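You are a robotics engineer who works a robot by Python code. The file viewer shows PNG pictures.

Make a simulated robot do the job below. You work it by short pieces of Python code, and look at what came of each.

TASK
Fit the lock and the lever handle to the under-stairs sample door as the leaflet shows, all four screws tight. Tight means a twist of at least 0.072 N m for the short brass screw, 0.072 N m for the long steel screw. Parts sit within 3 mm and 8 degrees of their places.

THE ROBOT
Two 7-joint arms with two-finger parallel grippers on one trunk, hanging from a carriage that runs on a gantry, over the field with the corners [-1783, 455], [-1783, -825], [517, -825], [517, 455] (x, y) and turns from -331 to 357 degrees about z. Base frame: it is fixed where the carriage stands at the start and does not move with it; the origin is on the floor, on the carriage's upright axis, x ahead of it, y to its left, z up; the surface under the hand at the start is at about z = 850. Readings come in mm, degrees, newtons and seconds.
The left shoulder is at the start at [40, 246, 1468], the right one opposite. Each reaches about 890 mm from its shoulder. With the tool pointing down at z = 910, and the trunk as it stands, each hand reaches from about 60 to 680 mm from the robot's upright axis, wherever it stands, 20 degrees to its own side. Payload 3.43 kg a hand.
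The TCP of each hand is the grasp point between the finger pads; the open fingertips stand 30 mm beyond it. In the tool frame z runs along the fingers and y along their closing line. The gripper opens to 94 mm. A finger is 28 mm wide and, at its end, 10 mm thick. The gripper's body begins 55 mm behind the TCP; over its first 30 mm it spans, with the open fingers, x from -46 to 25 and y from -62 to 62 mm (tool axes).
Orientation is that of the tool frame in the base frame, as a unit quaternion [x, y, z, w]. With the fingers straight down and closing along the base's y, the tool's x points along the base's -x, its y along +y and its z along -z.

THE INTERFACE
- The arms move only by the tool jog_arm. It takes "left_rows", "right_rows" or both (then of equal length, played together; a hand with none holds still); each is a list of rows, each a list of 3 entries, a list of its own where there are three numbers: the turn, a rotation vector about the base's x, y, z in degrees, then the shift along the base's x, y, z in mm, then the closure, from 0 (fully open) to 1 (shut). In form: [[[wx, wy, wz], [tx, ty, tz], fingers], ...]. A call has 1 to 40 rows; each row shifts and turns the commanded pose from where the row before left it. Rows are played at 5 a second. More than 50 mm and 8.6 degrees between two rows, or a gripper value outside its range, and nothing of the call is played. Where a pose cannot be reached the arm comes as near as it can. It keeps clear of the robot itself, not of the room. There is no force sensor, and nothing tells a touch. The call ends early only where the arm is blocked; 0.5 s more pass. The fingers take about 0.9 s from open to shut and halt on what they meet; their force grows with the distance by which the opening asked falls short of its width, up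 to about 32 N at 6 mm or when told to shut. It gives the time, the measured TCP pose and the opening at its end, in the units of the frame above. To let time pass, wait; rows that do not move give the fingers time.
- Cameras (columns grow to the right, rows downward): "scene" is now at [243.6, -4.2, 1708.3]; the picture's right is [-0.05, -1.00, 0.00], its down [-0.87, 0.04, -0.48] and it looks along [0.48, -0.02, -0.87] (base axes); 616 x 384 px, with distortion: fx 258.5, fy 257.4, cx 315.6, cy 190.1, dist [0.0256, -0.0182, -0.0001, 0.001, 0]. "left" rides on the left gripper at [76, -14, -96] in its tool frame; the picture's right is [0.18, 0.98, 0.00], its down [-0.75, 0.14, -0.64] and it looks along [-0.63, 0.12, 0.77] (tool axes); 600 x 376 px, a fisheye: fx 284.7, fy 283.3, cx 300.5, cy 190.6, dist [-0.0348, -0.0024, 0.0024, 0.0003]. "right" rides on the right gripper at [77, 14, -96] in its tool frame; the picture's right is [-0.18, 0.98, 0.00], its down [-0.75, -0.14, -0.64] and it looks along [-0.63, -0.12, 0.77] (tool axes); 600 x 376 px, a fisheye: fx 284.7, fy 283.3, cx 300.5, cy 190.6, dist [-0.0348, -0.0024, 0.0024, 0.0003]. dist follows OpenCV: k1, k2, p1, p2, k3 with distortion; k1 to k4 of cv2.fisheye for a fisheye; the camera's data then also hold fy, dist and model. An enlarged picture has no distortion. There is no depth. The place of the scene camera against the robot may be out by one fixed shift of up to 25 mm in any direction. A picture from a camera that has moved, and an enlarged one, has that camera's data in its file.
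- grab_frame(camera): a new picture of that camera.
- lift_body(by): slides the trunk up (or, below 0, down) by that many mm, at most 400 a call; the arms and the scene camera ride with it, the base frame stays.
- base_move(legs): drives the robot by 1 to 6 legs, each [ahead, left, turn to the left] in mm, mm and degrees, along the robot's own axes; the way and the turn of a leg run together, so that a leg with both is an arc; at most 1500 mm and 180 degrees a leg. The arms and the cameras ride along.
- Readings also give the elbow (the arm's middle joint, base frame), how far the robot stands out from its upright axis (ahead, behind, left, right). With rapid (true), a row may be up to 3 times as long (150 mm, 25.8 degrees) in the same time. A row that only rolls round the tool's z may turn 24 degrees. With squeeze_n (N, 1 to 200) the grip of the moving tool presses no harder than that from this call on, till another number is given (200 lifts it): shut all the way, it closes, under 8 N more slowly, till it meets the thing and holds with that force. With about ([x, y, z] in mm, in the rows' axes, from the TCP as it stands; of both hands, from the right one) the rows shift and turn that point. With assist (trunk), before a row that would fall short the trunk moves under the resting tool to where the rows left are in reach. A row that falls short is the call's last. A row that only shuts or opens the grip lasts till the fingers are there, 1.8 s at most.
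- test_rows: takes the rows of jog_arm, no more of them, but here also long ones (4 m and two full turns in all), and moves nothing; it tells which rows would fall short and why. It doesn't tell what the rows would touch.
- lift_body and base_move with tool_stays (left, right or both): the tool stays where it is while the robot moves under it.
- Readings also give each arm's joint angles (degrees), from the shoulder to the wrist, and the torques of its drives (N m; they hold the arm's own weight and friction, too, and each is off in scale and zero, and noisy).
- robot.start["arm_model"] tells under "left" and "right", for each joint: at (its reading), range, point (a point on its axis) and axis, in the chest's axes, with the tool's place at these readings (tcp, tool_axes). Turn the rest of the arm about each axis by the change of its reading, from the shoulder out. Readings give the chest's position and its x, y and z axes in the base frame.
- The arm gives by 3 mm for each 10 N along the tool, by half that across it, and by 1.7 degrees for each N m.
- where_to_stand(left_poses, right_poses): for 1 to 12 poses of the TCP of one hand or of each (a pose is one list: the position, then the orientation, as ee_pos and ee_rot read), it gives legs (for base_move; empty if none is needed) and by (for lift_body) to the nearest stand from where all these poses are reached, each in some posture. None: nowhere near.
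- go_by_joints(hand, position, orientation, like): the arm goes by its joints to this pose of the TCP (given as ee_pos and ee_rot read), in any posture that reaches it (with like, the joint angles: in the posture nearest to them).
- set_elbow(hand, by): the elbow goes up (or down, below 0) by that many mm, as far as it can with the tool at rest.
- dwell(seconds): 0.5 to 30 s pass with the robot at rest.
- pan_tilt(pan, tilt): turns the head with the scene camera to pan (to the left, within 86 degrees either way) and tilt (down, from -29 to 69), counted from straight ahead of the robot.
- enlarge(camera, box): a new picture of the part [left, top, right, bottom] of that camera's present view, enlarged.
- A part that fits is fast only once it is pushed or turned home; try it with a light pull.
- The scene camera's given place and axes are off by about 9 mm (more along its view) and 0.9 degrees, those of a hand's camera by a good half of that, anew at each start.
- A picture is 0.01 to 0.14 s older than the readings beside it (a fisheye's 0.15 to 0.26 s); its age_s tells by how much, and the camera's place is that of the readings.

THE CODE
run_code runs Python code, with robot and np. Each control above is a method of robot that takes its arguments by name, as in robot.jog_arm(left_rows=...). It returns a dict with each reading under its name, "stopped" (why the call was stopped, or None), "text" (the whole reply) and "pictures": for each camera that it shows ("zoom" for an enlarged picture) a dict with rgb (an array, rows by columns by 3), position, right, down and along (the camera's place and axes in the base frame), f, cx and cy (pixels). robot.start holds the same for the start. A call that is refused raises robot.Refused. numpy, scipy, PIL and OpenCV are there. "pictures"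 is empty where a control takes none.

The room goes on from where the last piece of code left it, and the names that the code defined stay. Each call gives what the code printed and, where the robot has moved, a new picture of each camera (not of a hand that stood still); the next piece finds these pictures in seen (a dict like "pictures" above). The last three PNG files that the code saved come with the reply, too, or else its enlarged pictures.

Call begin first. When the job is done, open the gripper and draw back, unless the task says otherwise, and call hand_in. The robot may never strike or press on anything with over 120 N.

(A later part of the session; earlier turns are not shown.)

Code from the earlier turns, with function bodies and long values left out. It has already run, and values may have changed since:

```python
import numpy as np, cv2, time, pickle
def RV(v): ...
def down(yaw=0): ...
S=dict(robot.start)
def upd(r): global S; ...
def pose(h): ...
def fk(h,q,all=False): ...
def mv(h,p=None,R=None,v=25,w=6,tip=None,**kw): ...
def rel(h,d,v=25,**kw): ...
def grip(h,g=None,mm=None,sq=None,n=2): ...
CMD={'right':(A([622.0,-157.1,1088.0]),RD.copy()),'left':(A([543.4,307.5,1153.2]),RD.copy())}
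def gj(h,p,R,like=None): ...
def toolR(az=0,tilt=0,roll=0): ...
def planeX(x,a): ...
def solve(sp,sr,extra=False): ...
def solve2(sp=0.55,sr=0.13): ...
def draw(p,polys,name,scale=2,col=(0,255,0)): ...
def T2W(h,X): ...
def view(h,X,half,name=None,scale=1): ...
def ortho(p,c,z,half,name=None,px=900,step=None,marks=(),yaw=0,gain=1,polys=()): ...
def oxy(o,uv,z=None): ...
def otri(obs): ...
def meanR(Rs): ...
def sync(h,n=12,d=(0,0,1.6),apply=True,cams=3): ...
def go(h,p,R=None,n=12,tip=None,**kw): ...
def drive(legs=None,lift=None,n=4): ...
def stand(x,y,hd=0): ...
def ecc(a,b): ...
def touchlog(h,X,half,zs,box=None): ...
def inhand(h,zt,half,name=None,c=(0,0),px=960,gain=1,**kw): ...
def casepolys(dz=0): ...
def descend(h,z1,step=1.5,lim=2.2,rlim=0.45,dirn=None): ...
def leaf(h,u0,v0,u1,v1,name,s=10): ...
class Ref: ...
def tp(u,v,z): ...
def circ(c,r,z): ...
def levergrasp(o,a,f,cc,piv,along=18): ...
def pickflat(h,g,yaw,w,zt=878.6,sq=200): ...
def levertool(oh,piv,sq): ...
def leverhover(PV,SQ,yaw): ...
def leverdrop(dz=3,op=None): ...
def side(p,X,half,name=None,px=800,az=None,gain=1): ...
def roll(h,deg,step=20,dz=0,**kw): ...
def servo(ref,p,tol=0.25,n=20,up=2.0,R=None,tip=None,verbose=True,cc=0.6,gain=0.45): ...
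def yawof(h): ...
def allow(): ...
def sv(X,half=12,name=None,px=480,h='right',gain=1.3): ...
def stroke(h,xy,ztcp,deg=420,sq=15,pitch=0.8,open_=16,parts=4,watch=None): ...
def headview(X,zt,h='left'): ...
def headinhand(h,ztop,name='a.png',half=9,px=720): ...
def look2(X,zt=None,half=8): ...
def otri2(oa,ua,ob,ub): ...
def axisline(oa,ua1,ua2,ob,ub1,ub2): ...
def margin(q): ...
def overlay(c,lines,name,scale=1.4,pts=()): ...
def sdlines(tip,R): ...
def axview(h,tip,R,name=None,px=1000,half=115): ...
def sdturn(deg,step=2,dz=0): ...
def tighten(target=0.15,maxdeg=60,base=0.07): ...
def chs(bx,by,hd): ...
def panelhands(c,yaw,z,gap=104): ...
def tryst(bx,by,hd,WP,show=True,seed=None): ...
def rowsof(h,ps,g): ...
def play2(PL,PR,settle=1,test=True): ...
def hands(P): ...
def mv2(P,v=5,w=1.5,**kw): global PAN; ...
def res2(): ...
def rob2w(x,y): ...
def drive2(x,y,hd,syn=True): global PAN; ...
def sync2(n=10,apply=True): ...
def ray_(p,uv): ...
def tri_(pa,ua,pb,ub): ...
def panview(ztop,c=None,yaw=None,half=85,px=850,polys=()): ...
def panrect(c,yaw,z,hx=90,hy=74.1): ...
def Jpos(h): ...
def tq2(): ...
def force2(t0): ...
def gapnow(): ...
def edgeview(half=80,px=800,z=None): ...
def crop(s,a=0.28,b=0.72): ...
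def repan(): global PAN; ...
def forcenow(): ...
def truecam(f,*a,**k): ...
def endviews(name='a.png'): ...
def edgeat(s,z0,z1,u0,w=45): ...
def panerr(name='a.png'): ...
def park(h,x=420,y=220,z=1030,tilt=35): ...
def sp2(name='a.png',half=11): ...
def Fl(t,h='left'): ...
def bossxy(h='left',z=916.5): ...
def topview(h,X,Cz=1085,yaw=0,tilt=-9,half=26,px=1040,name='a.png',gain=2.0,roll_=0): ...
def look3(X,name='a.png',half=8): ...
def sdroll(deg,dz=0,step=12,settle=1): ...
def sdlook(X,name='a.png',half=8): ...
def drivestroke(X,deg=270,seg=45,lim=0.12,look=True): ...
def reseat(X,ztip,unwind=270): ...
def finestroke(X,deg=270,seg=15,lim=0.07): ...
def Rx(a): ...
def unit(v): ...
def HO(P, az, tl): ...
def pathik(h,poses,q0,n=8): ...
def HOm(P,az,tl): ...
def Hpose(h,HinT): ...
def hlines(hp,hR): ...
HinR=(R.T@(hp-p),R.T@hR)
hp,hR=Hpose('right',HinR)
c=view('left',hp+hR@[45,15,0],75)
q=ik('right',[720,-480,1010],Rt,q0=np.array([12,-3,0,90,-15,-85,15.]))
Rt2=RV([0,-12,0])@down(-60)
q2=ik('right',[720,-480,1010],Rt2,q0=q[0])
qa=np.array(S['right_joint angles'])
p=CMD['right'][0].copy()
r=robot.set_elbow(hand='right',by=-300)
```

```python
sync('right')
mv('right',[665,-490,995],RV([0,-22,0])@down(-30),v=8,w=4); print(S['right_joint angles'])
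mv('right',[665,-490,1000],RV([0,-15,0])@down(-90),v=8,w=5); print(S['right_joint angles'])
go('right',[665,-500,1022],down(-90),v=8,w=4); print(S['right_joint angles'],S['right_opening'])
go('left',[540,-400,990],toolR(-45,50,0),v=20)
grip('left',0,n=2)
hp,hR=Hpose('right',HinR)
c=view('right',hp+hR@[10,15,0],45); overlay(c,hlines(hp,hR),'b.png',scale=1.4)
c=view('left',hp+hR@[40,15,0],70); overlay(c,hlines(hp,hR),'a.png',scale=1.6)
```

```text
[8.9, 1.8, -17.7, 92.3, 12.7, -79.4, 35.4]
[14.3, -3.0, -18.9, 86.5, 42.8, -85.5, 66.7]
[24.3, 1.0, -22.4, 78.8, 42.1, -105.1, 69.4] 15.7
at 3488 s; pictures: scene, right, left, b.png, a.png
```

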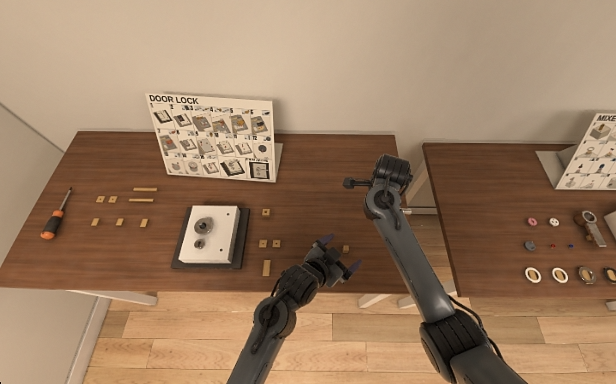

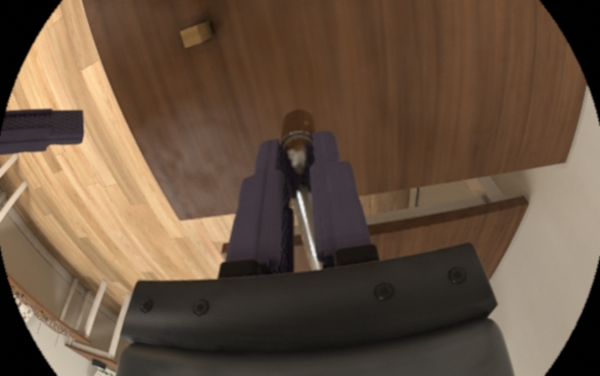

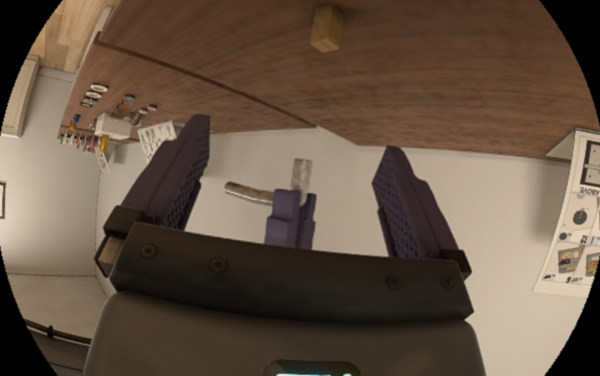

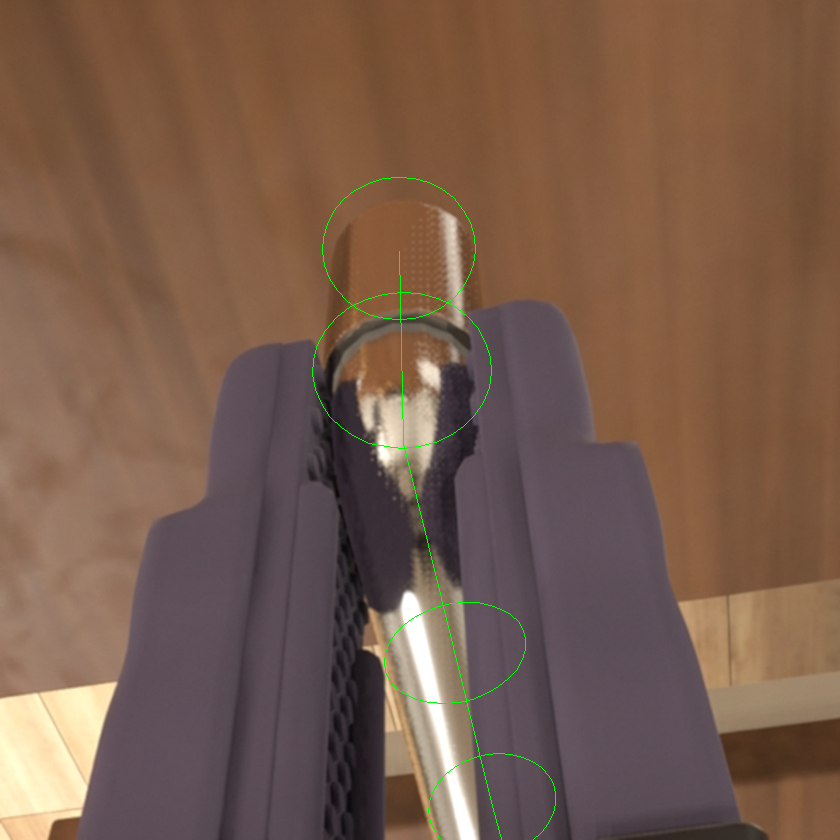

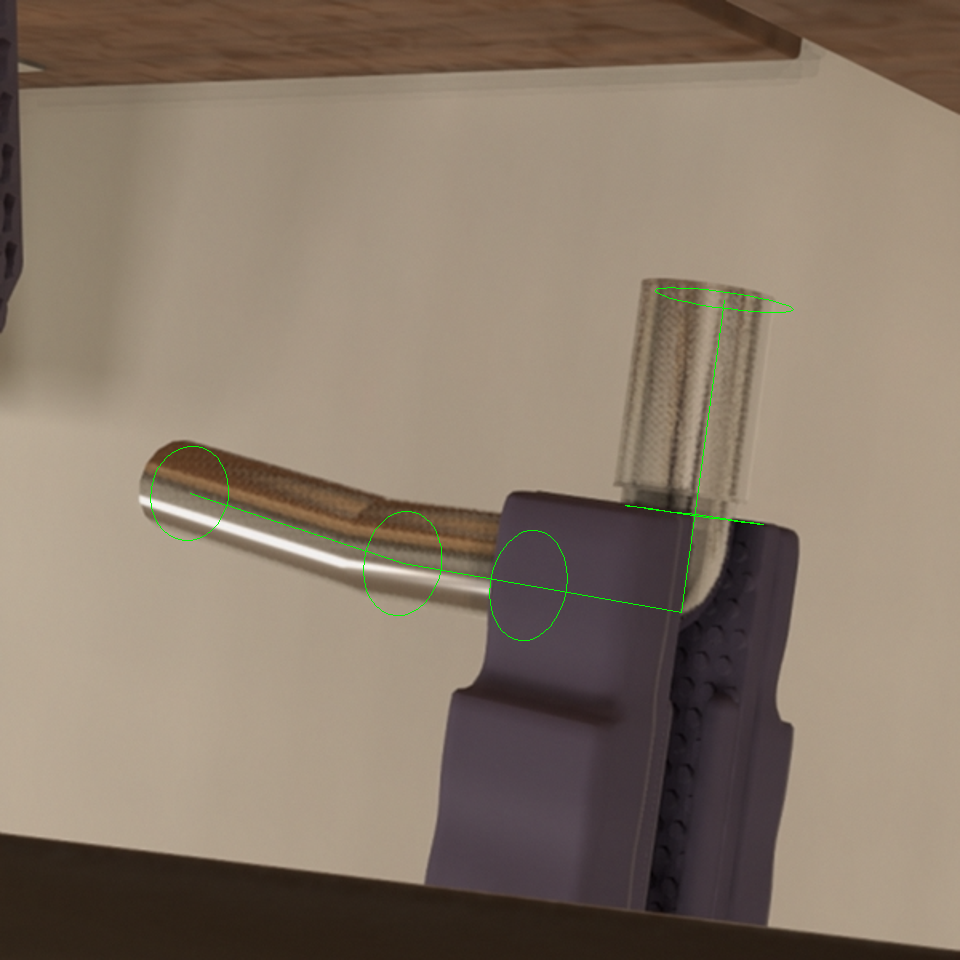

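```python
go('right',[665,-500,1022],down(-127),w=4)
hp,hR=Hpose('right',HinR); print(hp,hR, pose('right'))
sv(hp+hR@[50,15,0],half=72,name='a.png',px=1152,h='left',gain=1.5)
sv(hp+hR@[0,30,0],half=20,name='b.png',px=1000,h='left',gain=1.7)
inhand('right',64,22,'c.png',c=(-5,0),px=880,gain=1.5)
```

```text
[ 669.4  -493.28 1004.27] [[-0.6  -0.    0.8 ]
 [-0.8  -0.   -0.6 ]
 [ 0.01 -1.   -0.  ]] (array([ 665.4, -499.5, 1022.2]), array([[ 0.6,  0.8,  0. ],
       [ 0.8, -0.6,  0. ],
       [ 0. ,  0. , -1. ]]))
at 3499 s; pictures: scene, right, a.png, b.png, c.png
```

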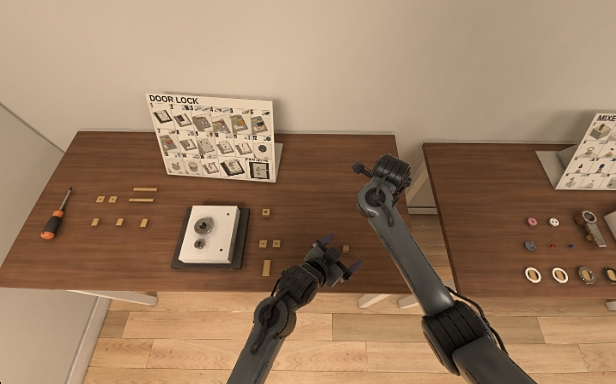

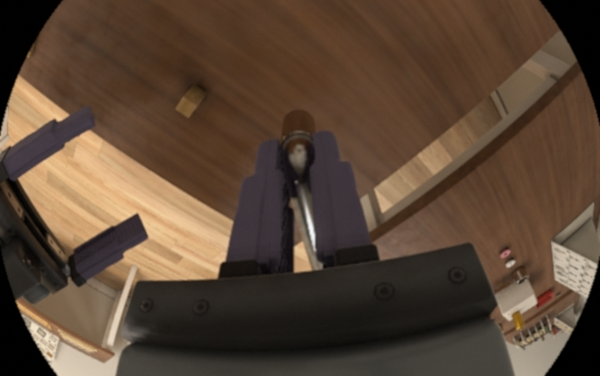

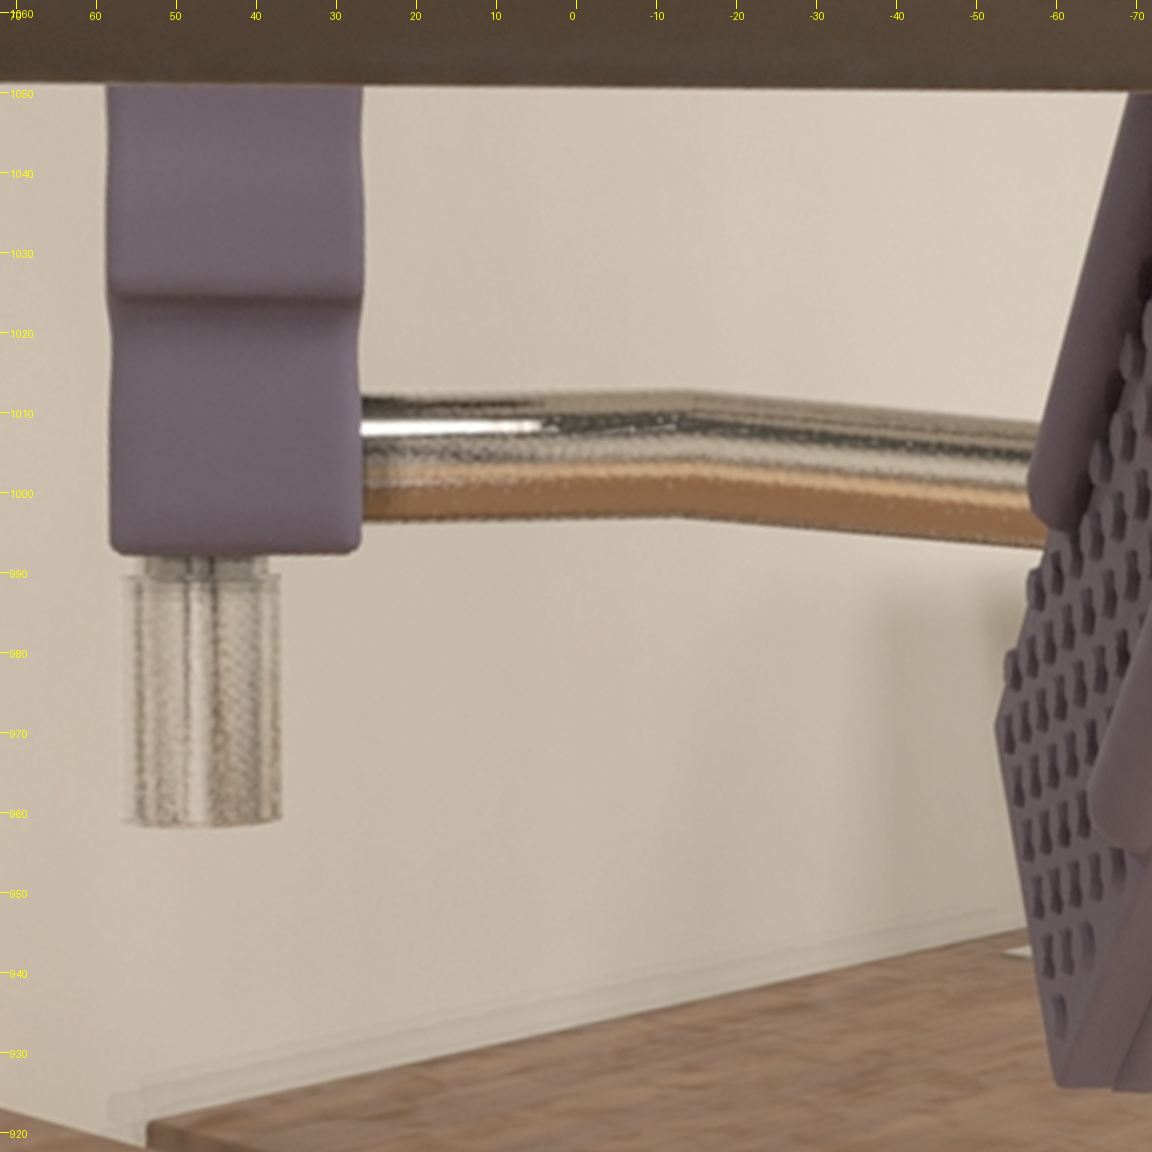

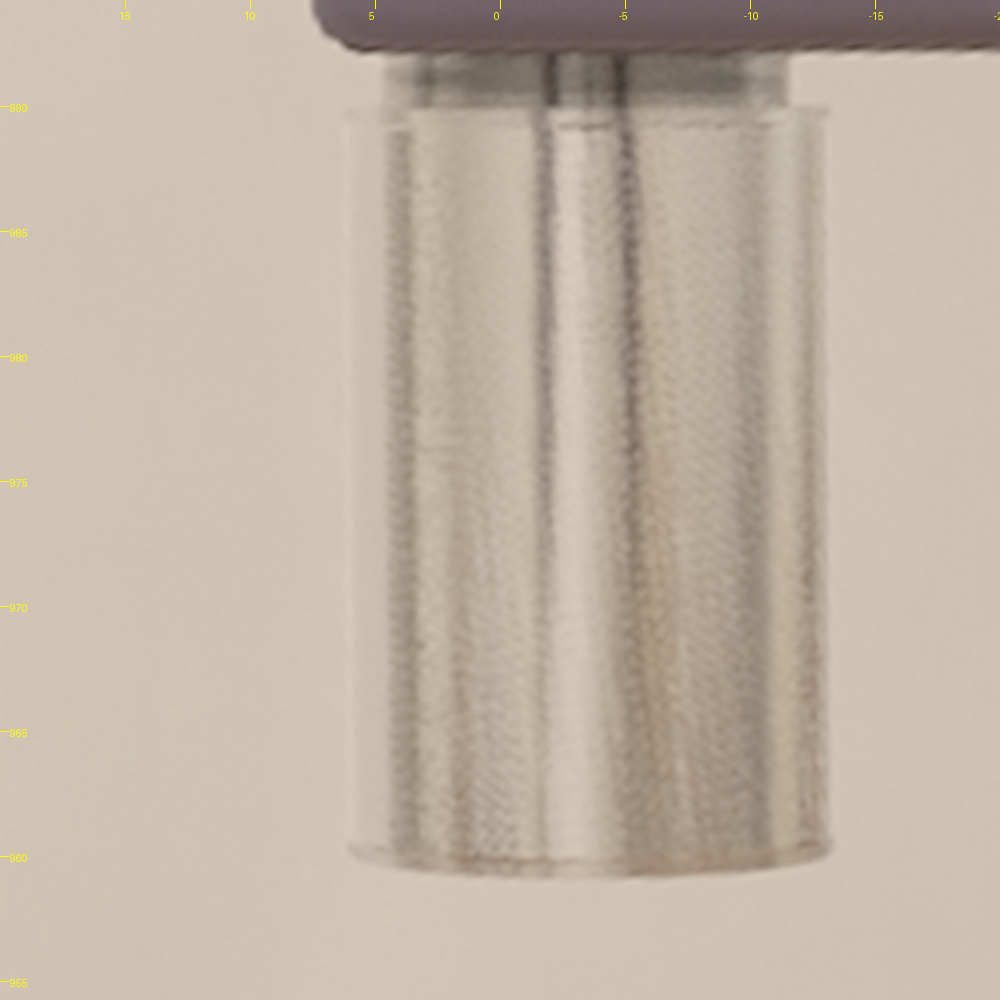

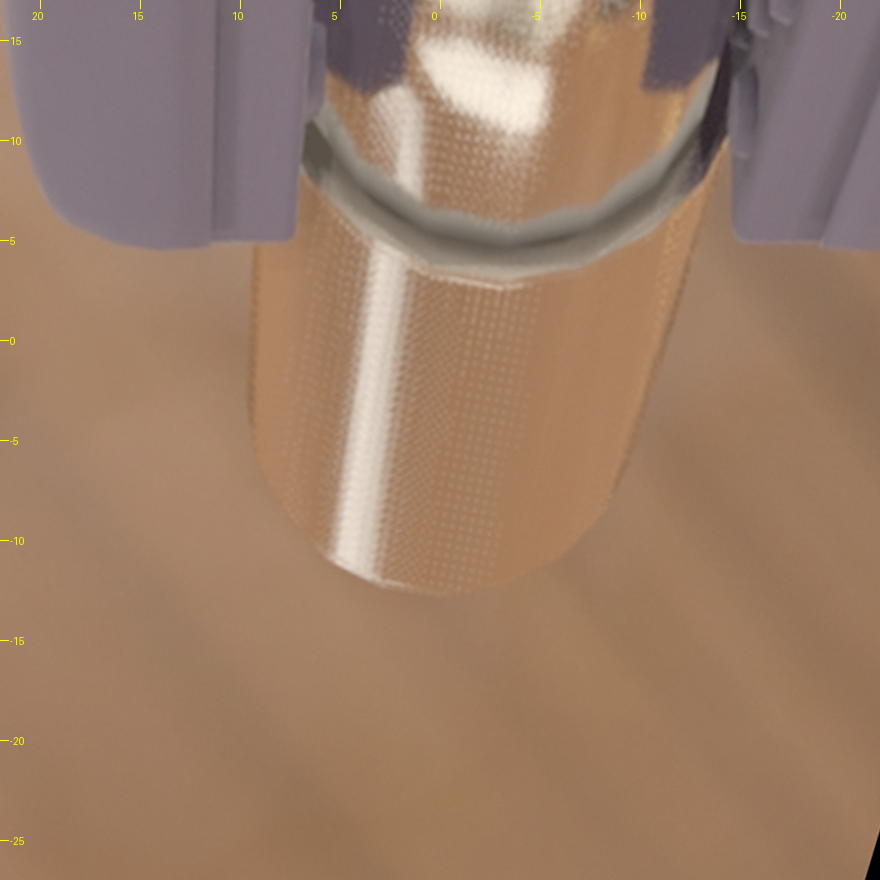

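```python
NT=tp(-3.8,-0.05,62.3)
mv('right',[665,-500,1026],down(-90),w=4)
mv('right',[660,-620,1026],down(-90),v=8)
mv('left',[530,-300,1020],toolR(-35,45,0),v=15)
stand(100,220)
print(pose('right')[0],pose('left')[0],S['right_opening'])
go('left',[515,115,972],toolR(-34,48,0),v=15)
go('right',[640.4,26.6,957],down(-90),tip=NT,v=8)
print(S['right_joint angles'],S['left_joint angles'])
sv([640.4,26.6,950],half=26,name='b.png',px=1040,h='left',gain=1.4)
c=view('right',[640.4,26.6,945],30)
oa=ortho(c,[640.4,26.6],945.3,22,'a.png',px=1100,gain=1.4,yaw=-90)
```

```text
drive None [101.6, 208.2, 1.1] [100.5, 207.6, 1467.3] []
[ 638.9  -67.4 1027.1] [ 504.5  252.8 1019.6] 15.7
[22.9, 2.9, -19.7, 80.2, 41.3, -105.1, 67.7] [-11.1, -7.7, -36.7, 94.2, 11.2, -40.3, -16.4]
at 3536 s; pictures: scene, right, left, b.png, a.png
```

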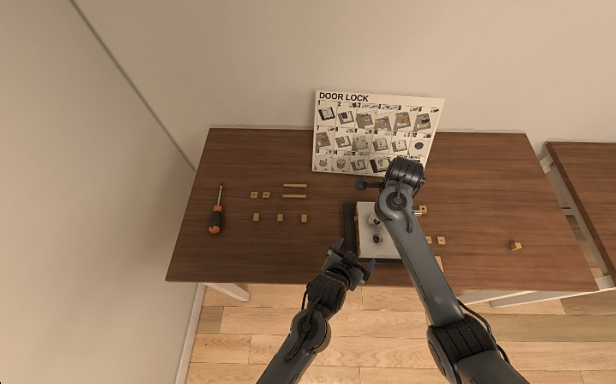

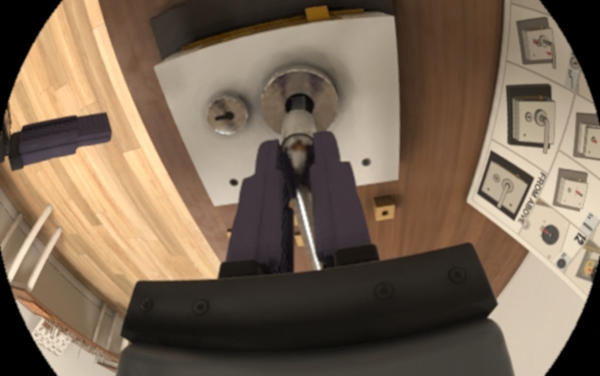

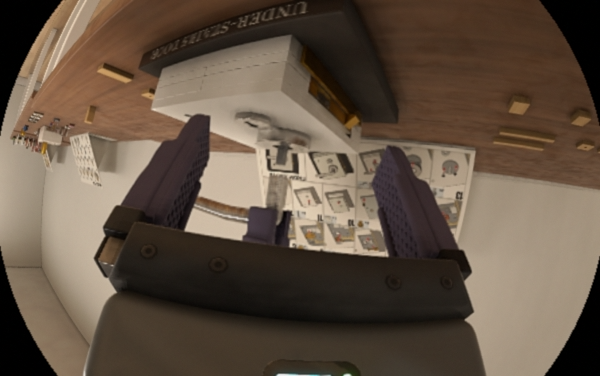

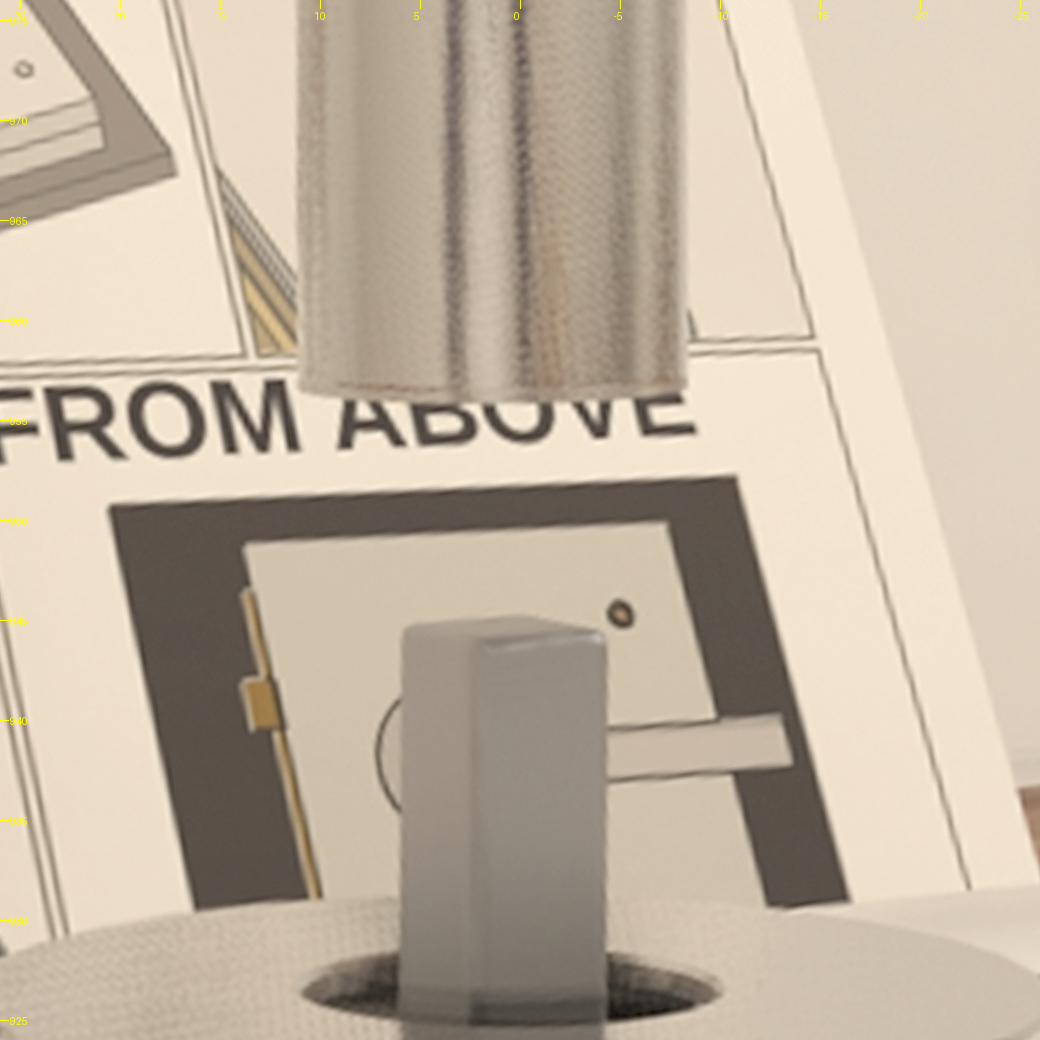

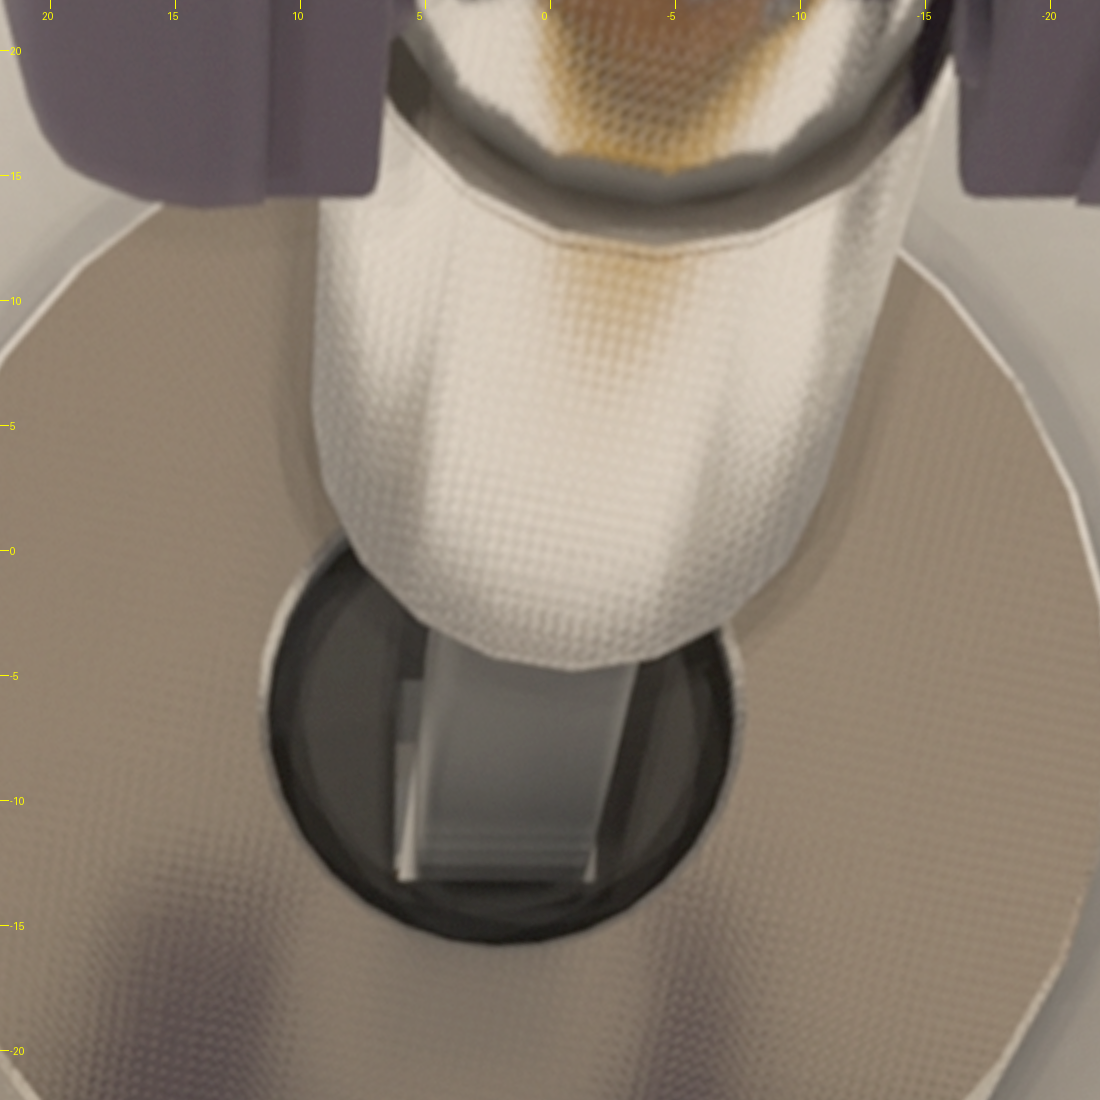

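```python
def two():
    sv([640.4,26.6,943],half=20,name='b.png',px=1000,h='left',gain=1.4)
    c=view('right',[640.4,26.6,942],30)
    return ortho(c,[640.4,26.6],945.3,20,'a.png',px=1000,gain=1.4,yaw=-90)
go('right',[640.9,26.0,947.5],down(-90),tip=NT,v=3)
oa=two(); print(T2W('right',NT))
```

```text
[[640.9  26.  947.5]]
at 3546 s; pictures: scene, right, b.png, a.png
```

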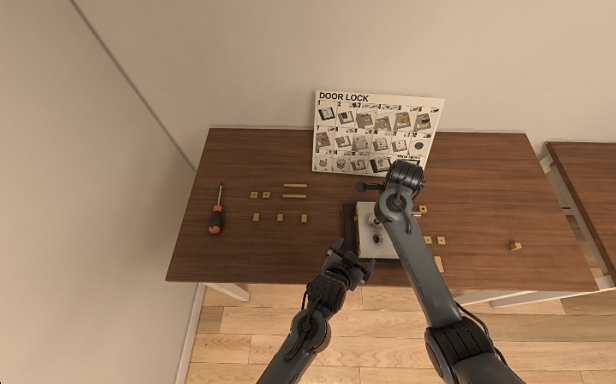

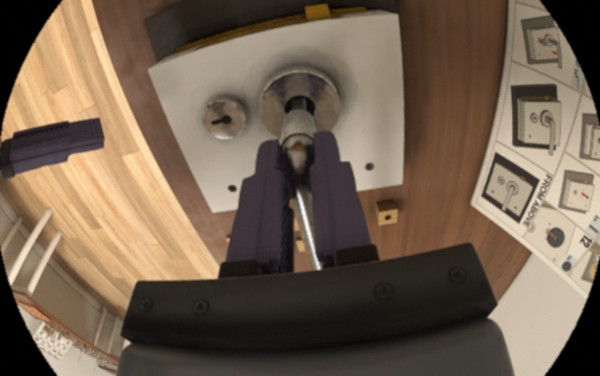

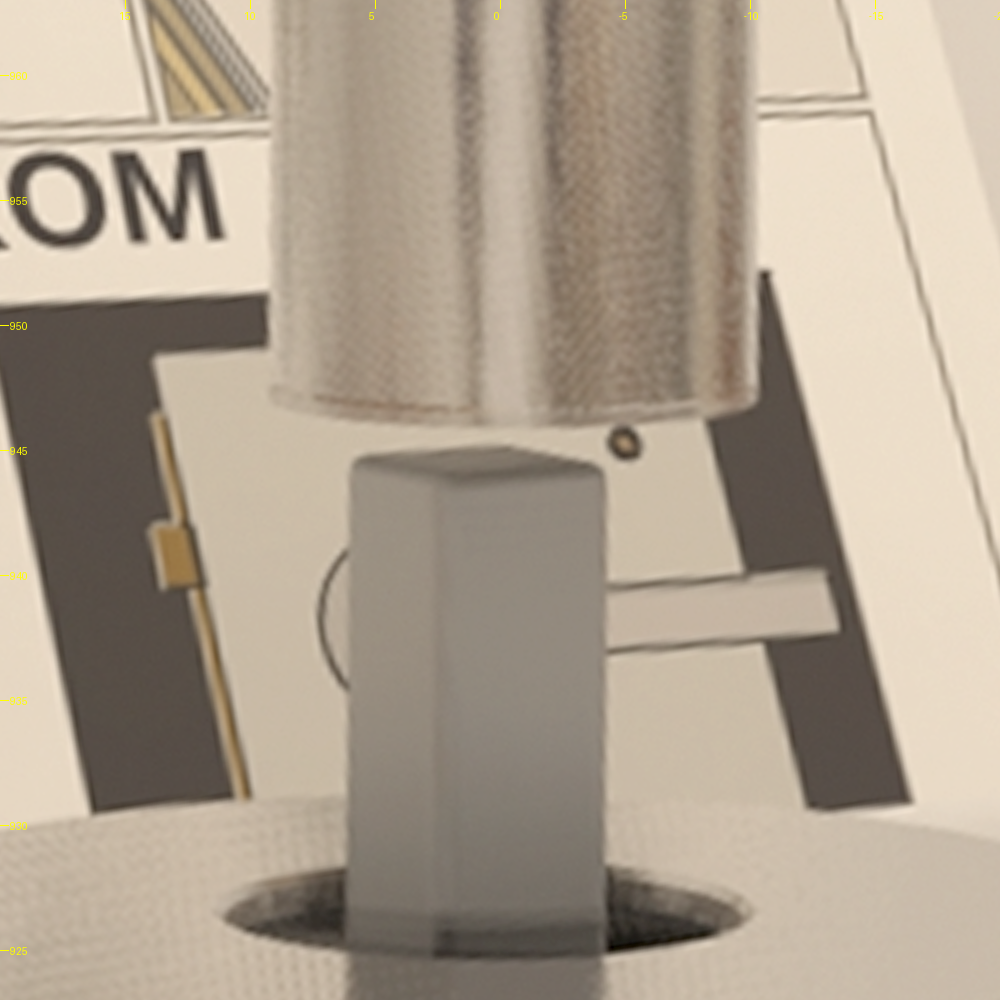

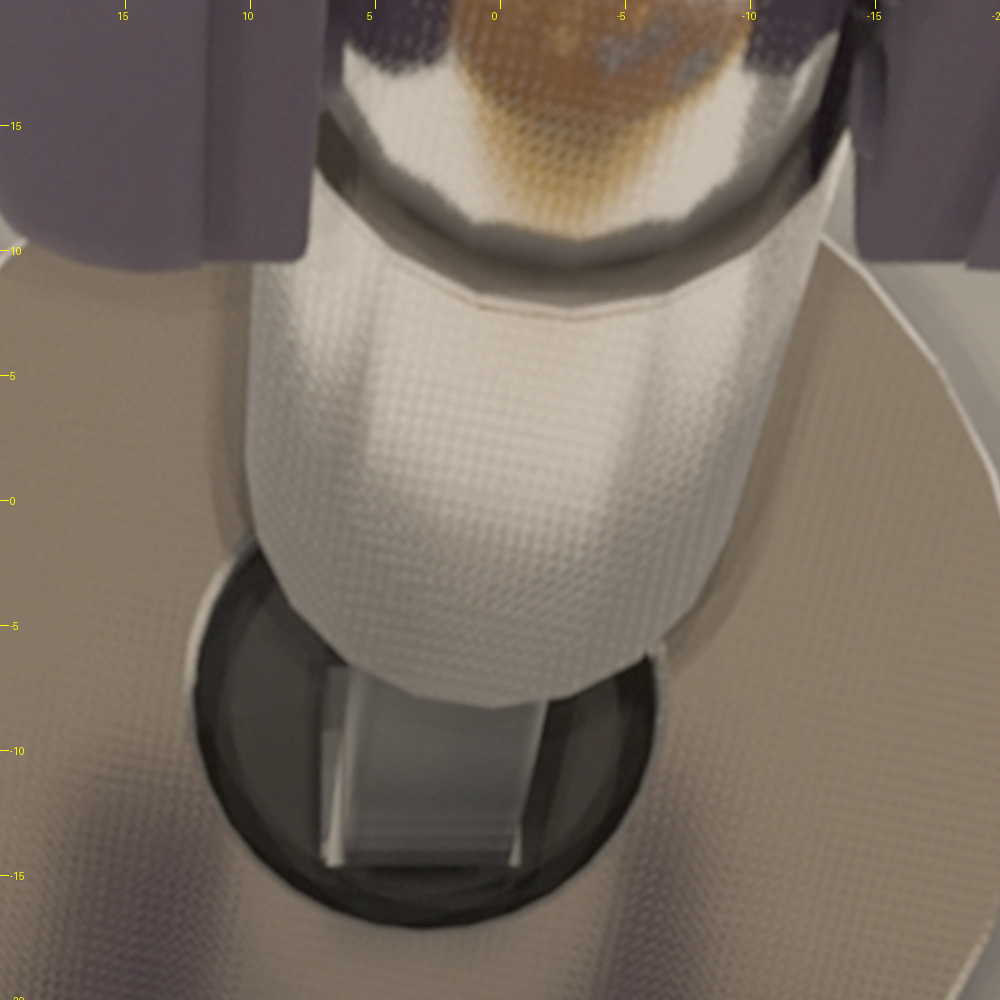

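```python
rel('right',[0.85,1.15,0],v=2)
oa=two(); print(T2W('right',NT))
```

```text
[[641.75  27.15 947.5 ]]
at 3547 s; pictures: scene, b.png, a.png
```

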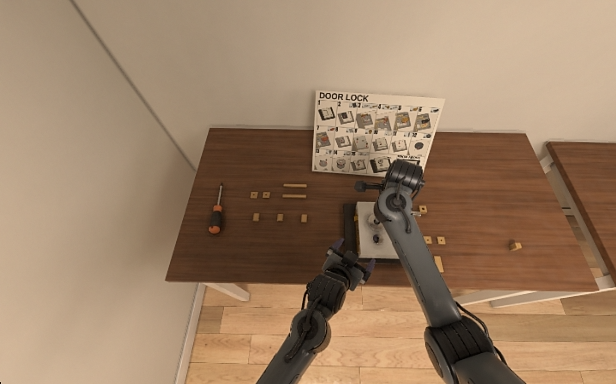

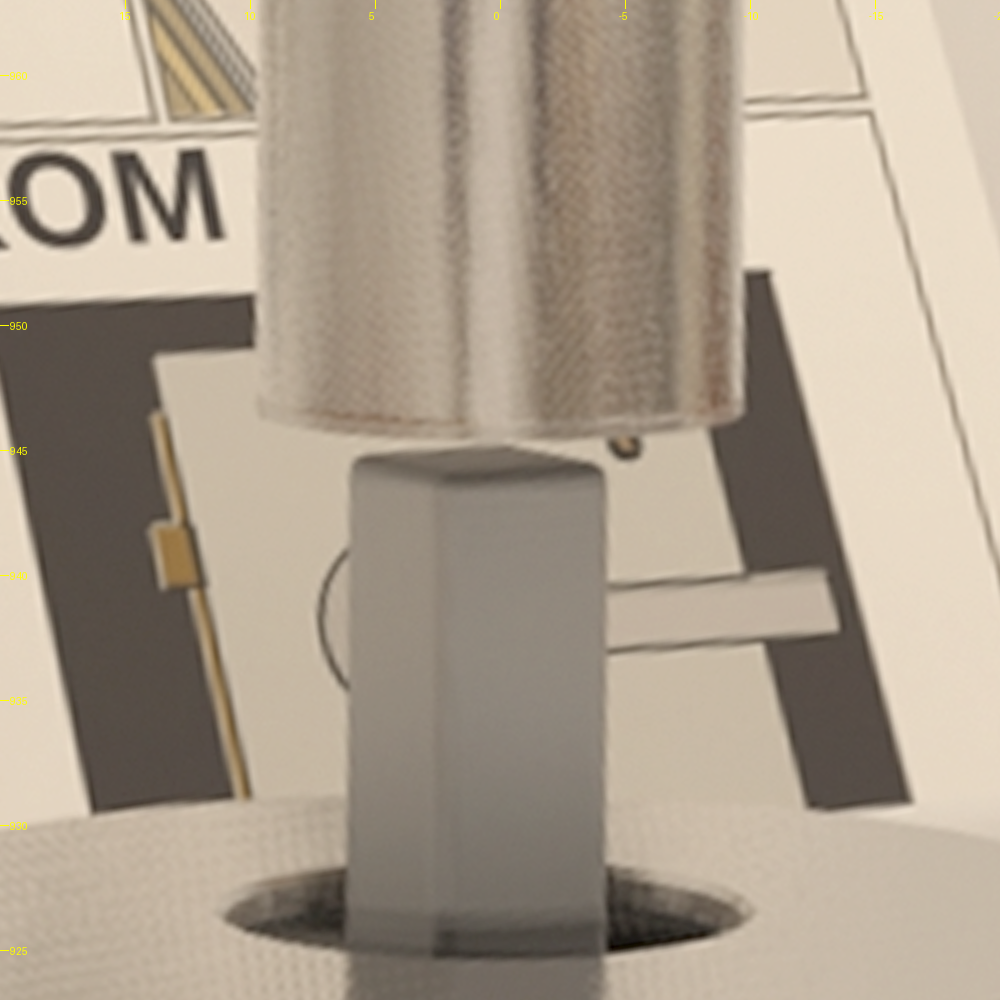

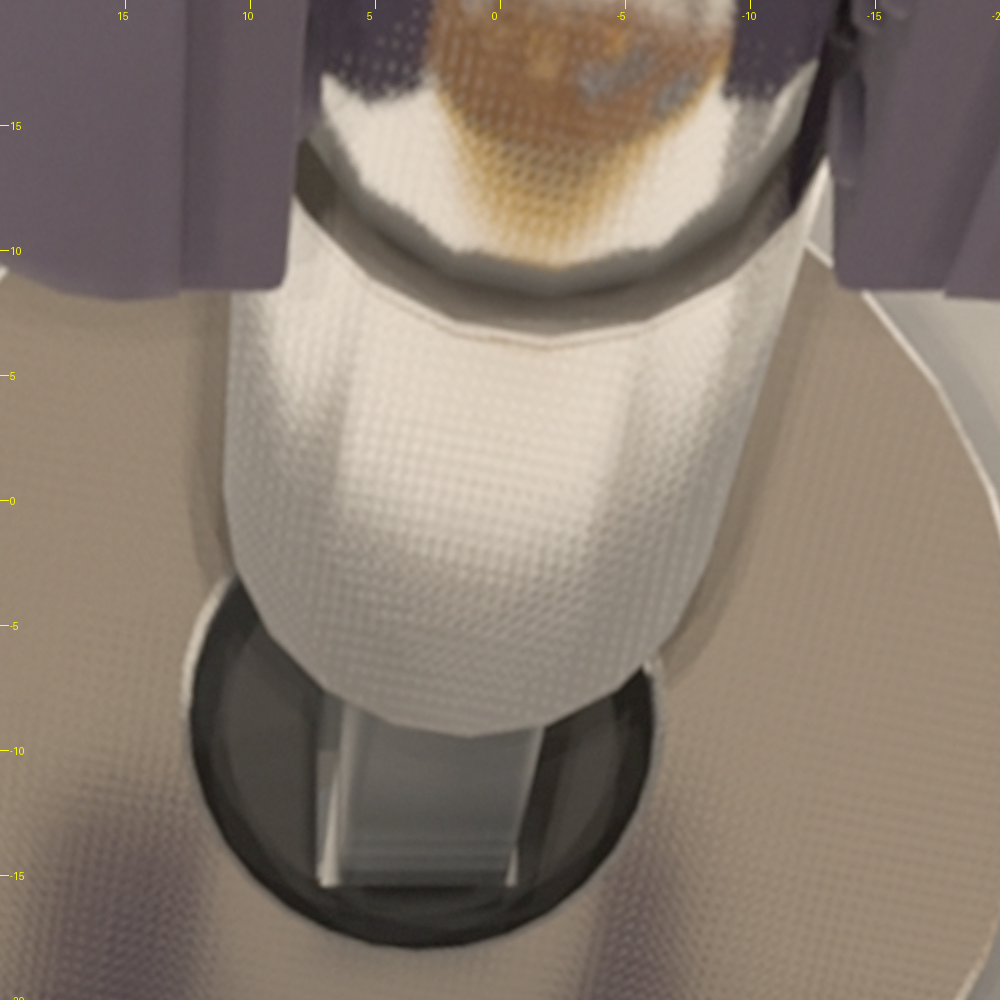

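```python
t0=tq2()
rel('right',[0.05,0.8,-0.6],v=2)
sv([640.4,26.6,943],half=20,name='c.png',px=700,h='left',gain=1.4)
for k in range(5):
    rel('right',[0,0,-1.1],v=2)
    F=Fl(t0,'right'); lag=pose('right')[0]-CMD['right'][0]; print(round(CMD['right'][0][2],1), lag.round(1), F)
    if lag[2]>2.2: break
oa=two()
```

```text
1008.1 [ 0.9 -1.1 -0.3] [-1.   0.2  1. ]
1007.0 [ 1.3 -1.   0.7] [ 0.1 -0.1 -3. ]
1005.9 [ 1.1 -1.   1.8] [-1.6 -0.5 -2.5]
1004.8 [0.4 0.6 3.4] [-0.1  0.4 -6.1]
at 3549 s; pictures: scene, c.png, b.png, a.png
```

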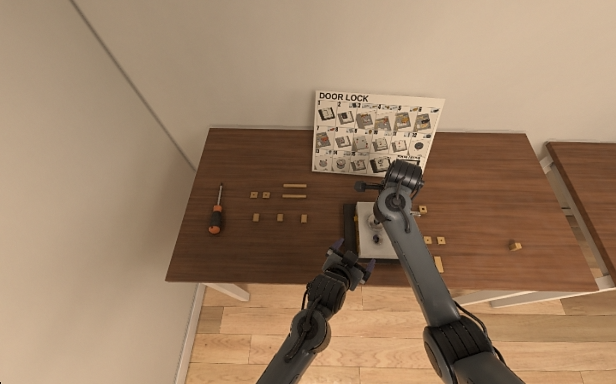

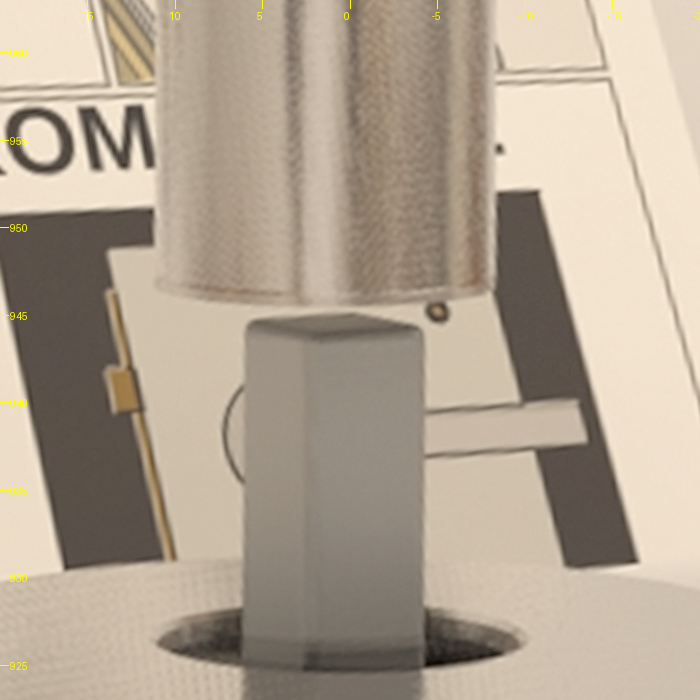

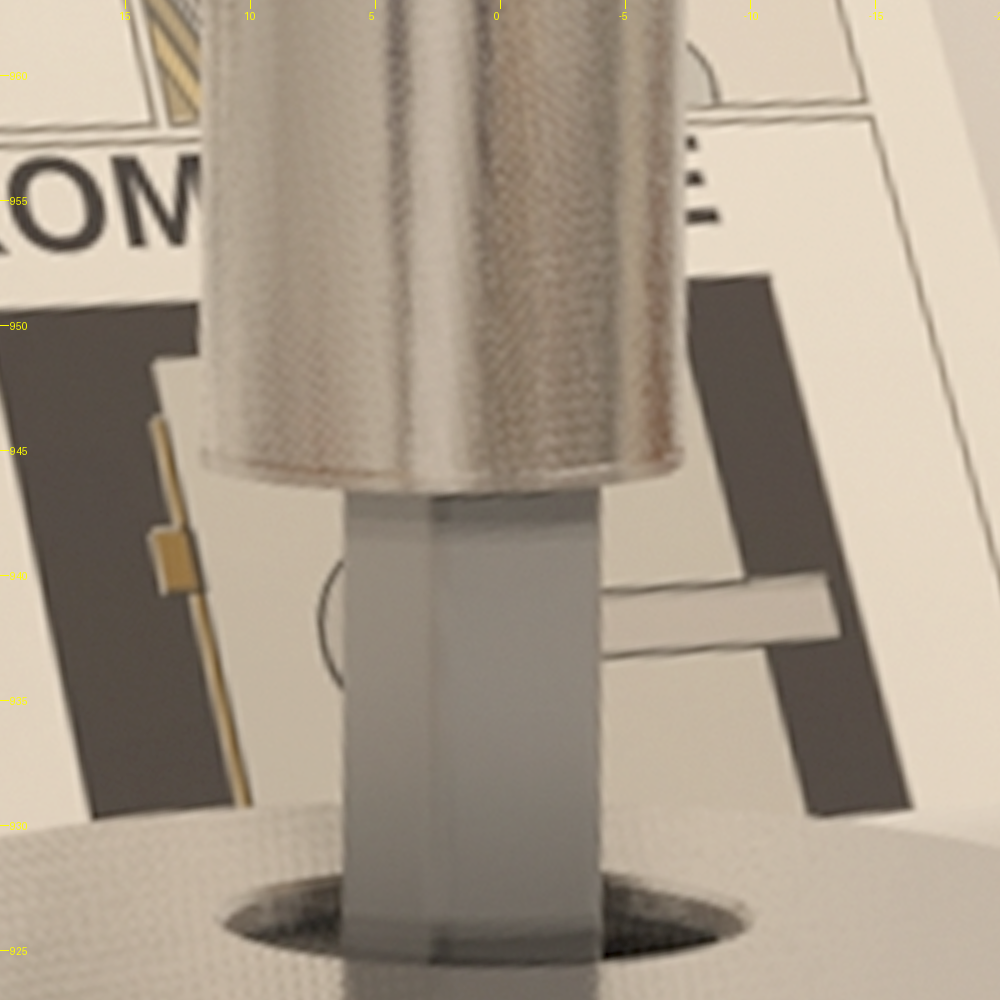

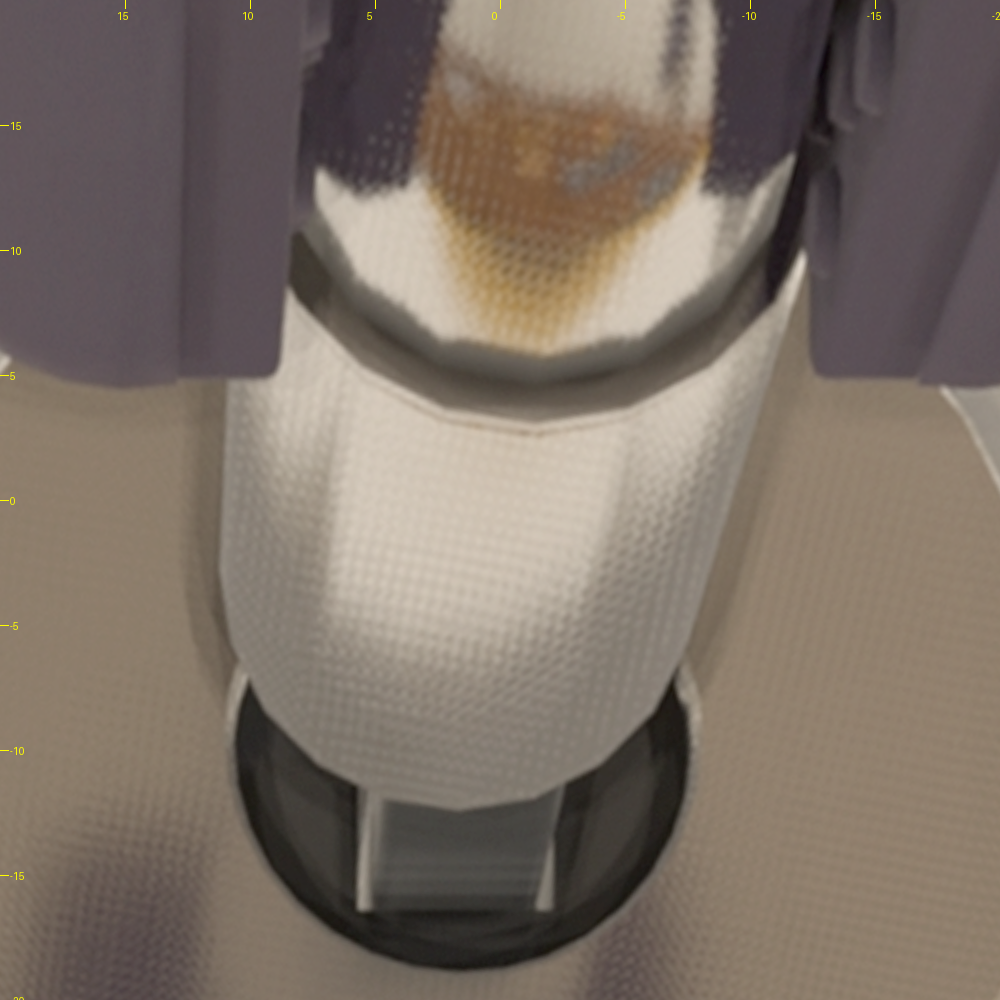

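```python
rel('right',[0,0,1.6],v=2)
for k in range(4):
    rel('right',[-0.42,-0.13,0],v=1)
    F=Fl(t0,'right'); lag=pose('right')[0]-CMD['right'][0]; print(CMD['right'][0].round(1), lag.round(1), F)
oa=two()
```

```text
[ 641.4   24.  1006.4] [ 0.6 -1.   1.9] [-3.5 -0.4 -2.8]
[ 641.    23.9 1006.4] [ 0.9 -0.9  1.9] [-2.  -0.4 -3.6]
[ 640.6   23.8 1006.4] [-1.5  0.   0.5] [-2.4  0.3  1.7]
[ 640.2   23.6 1006.4] [-0.9  0.3  0.8] [-0.7  0.2  1. ]
at 3552 s; pictures: scene, b.png, a.png
```

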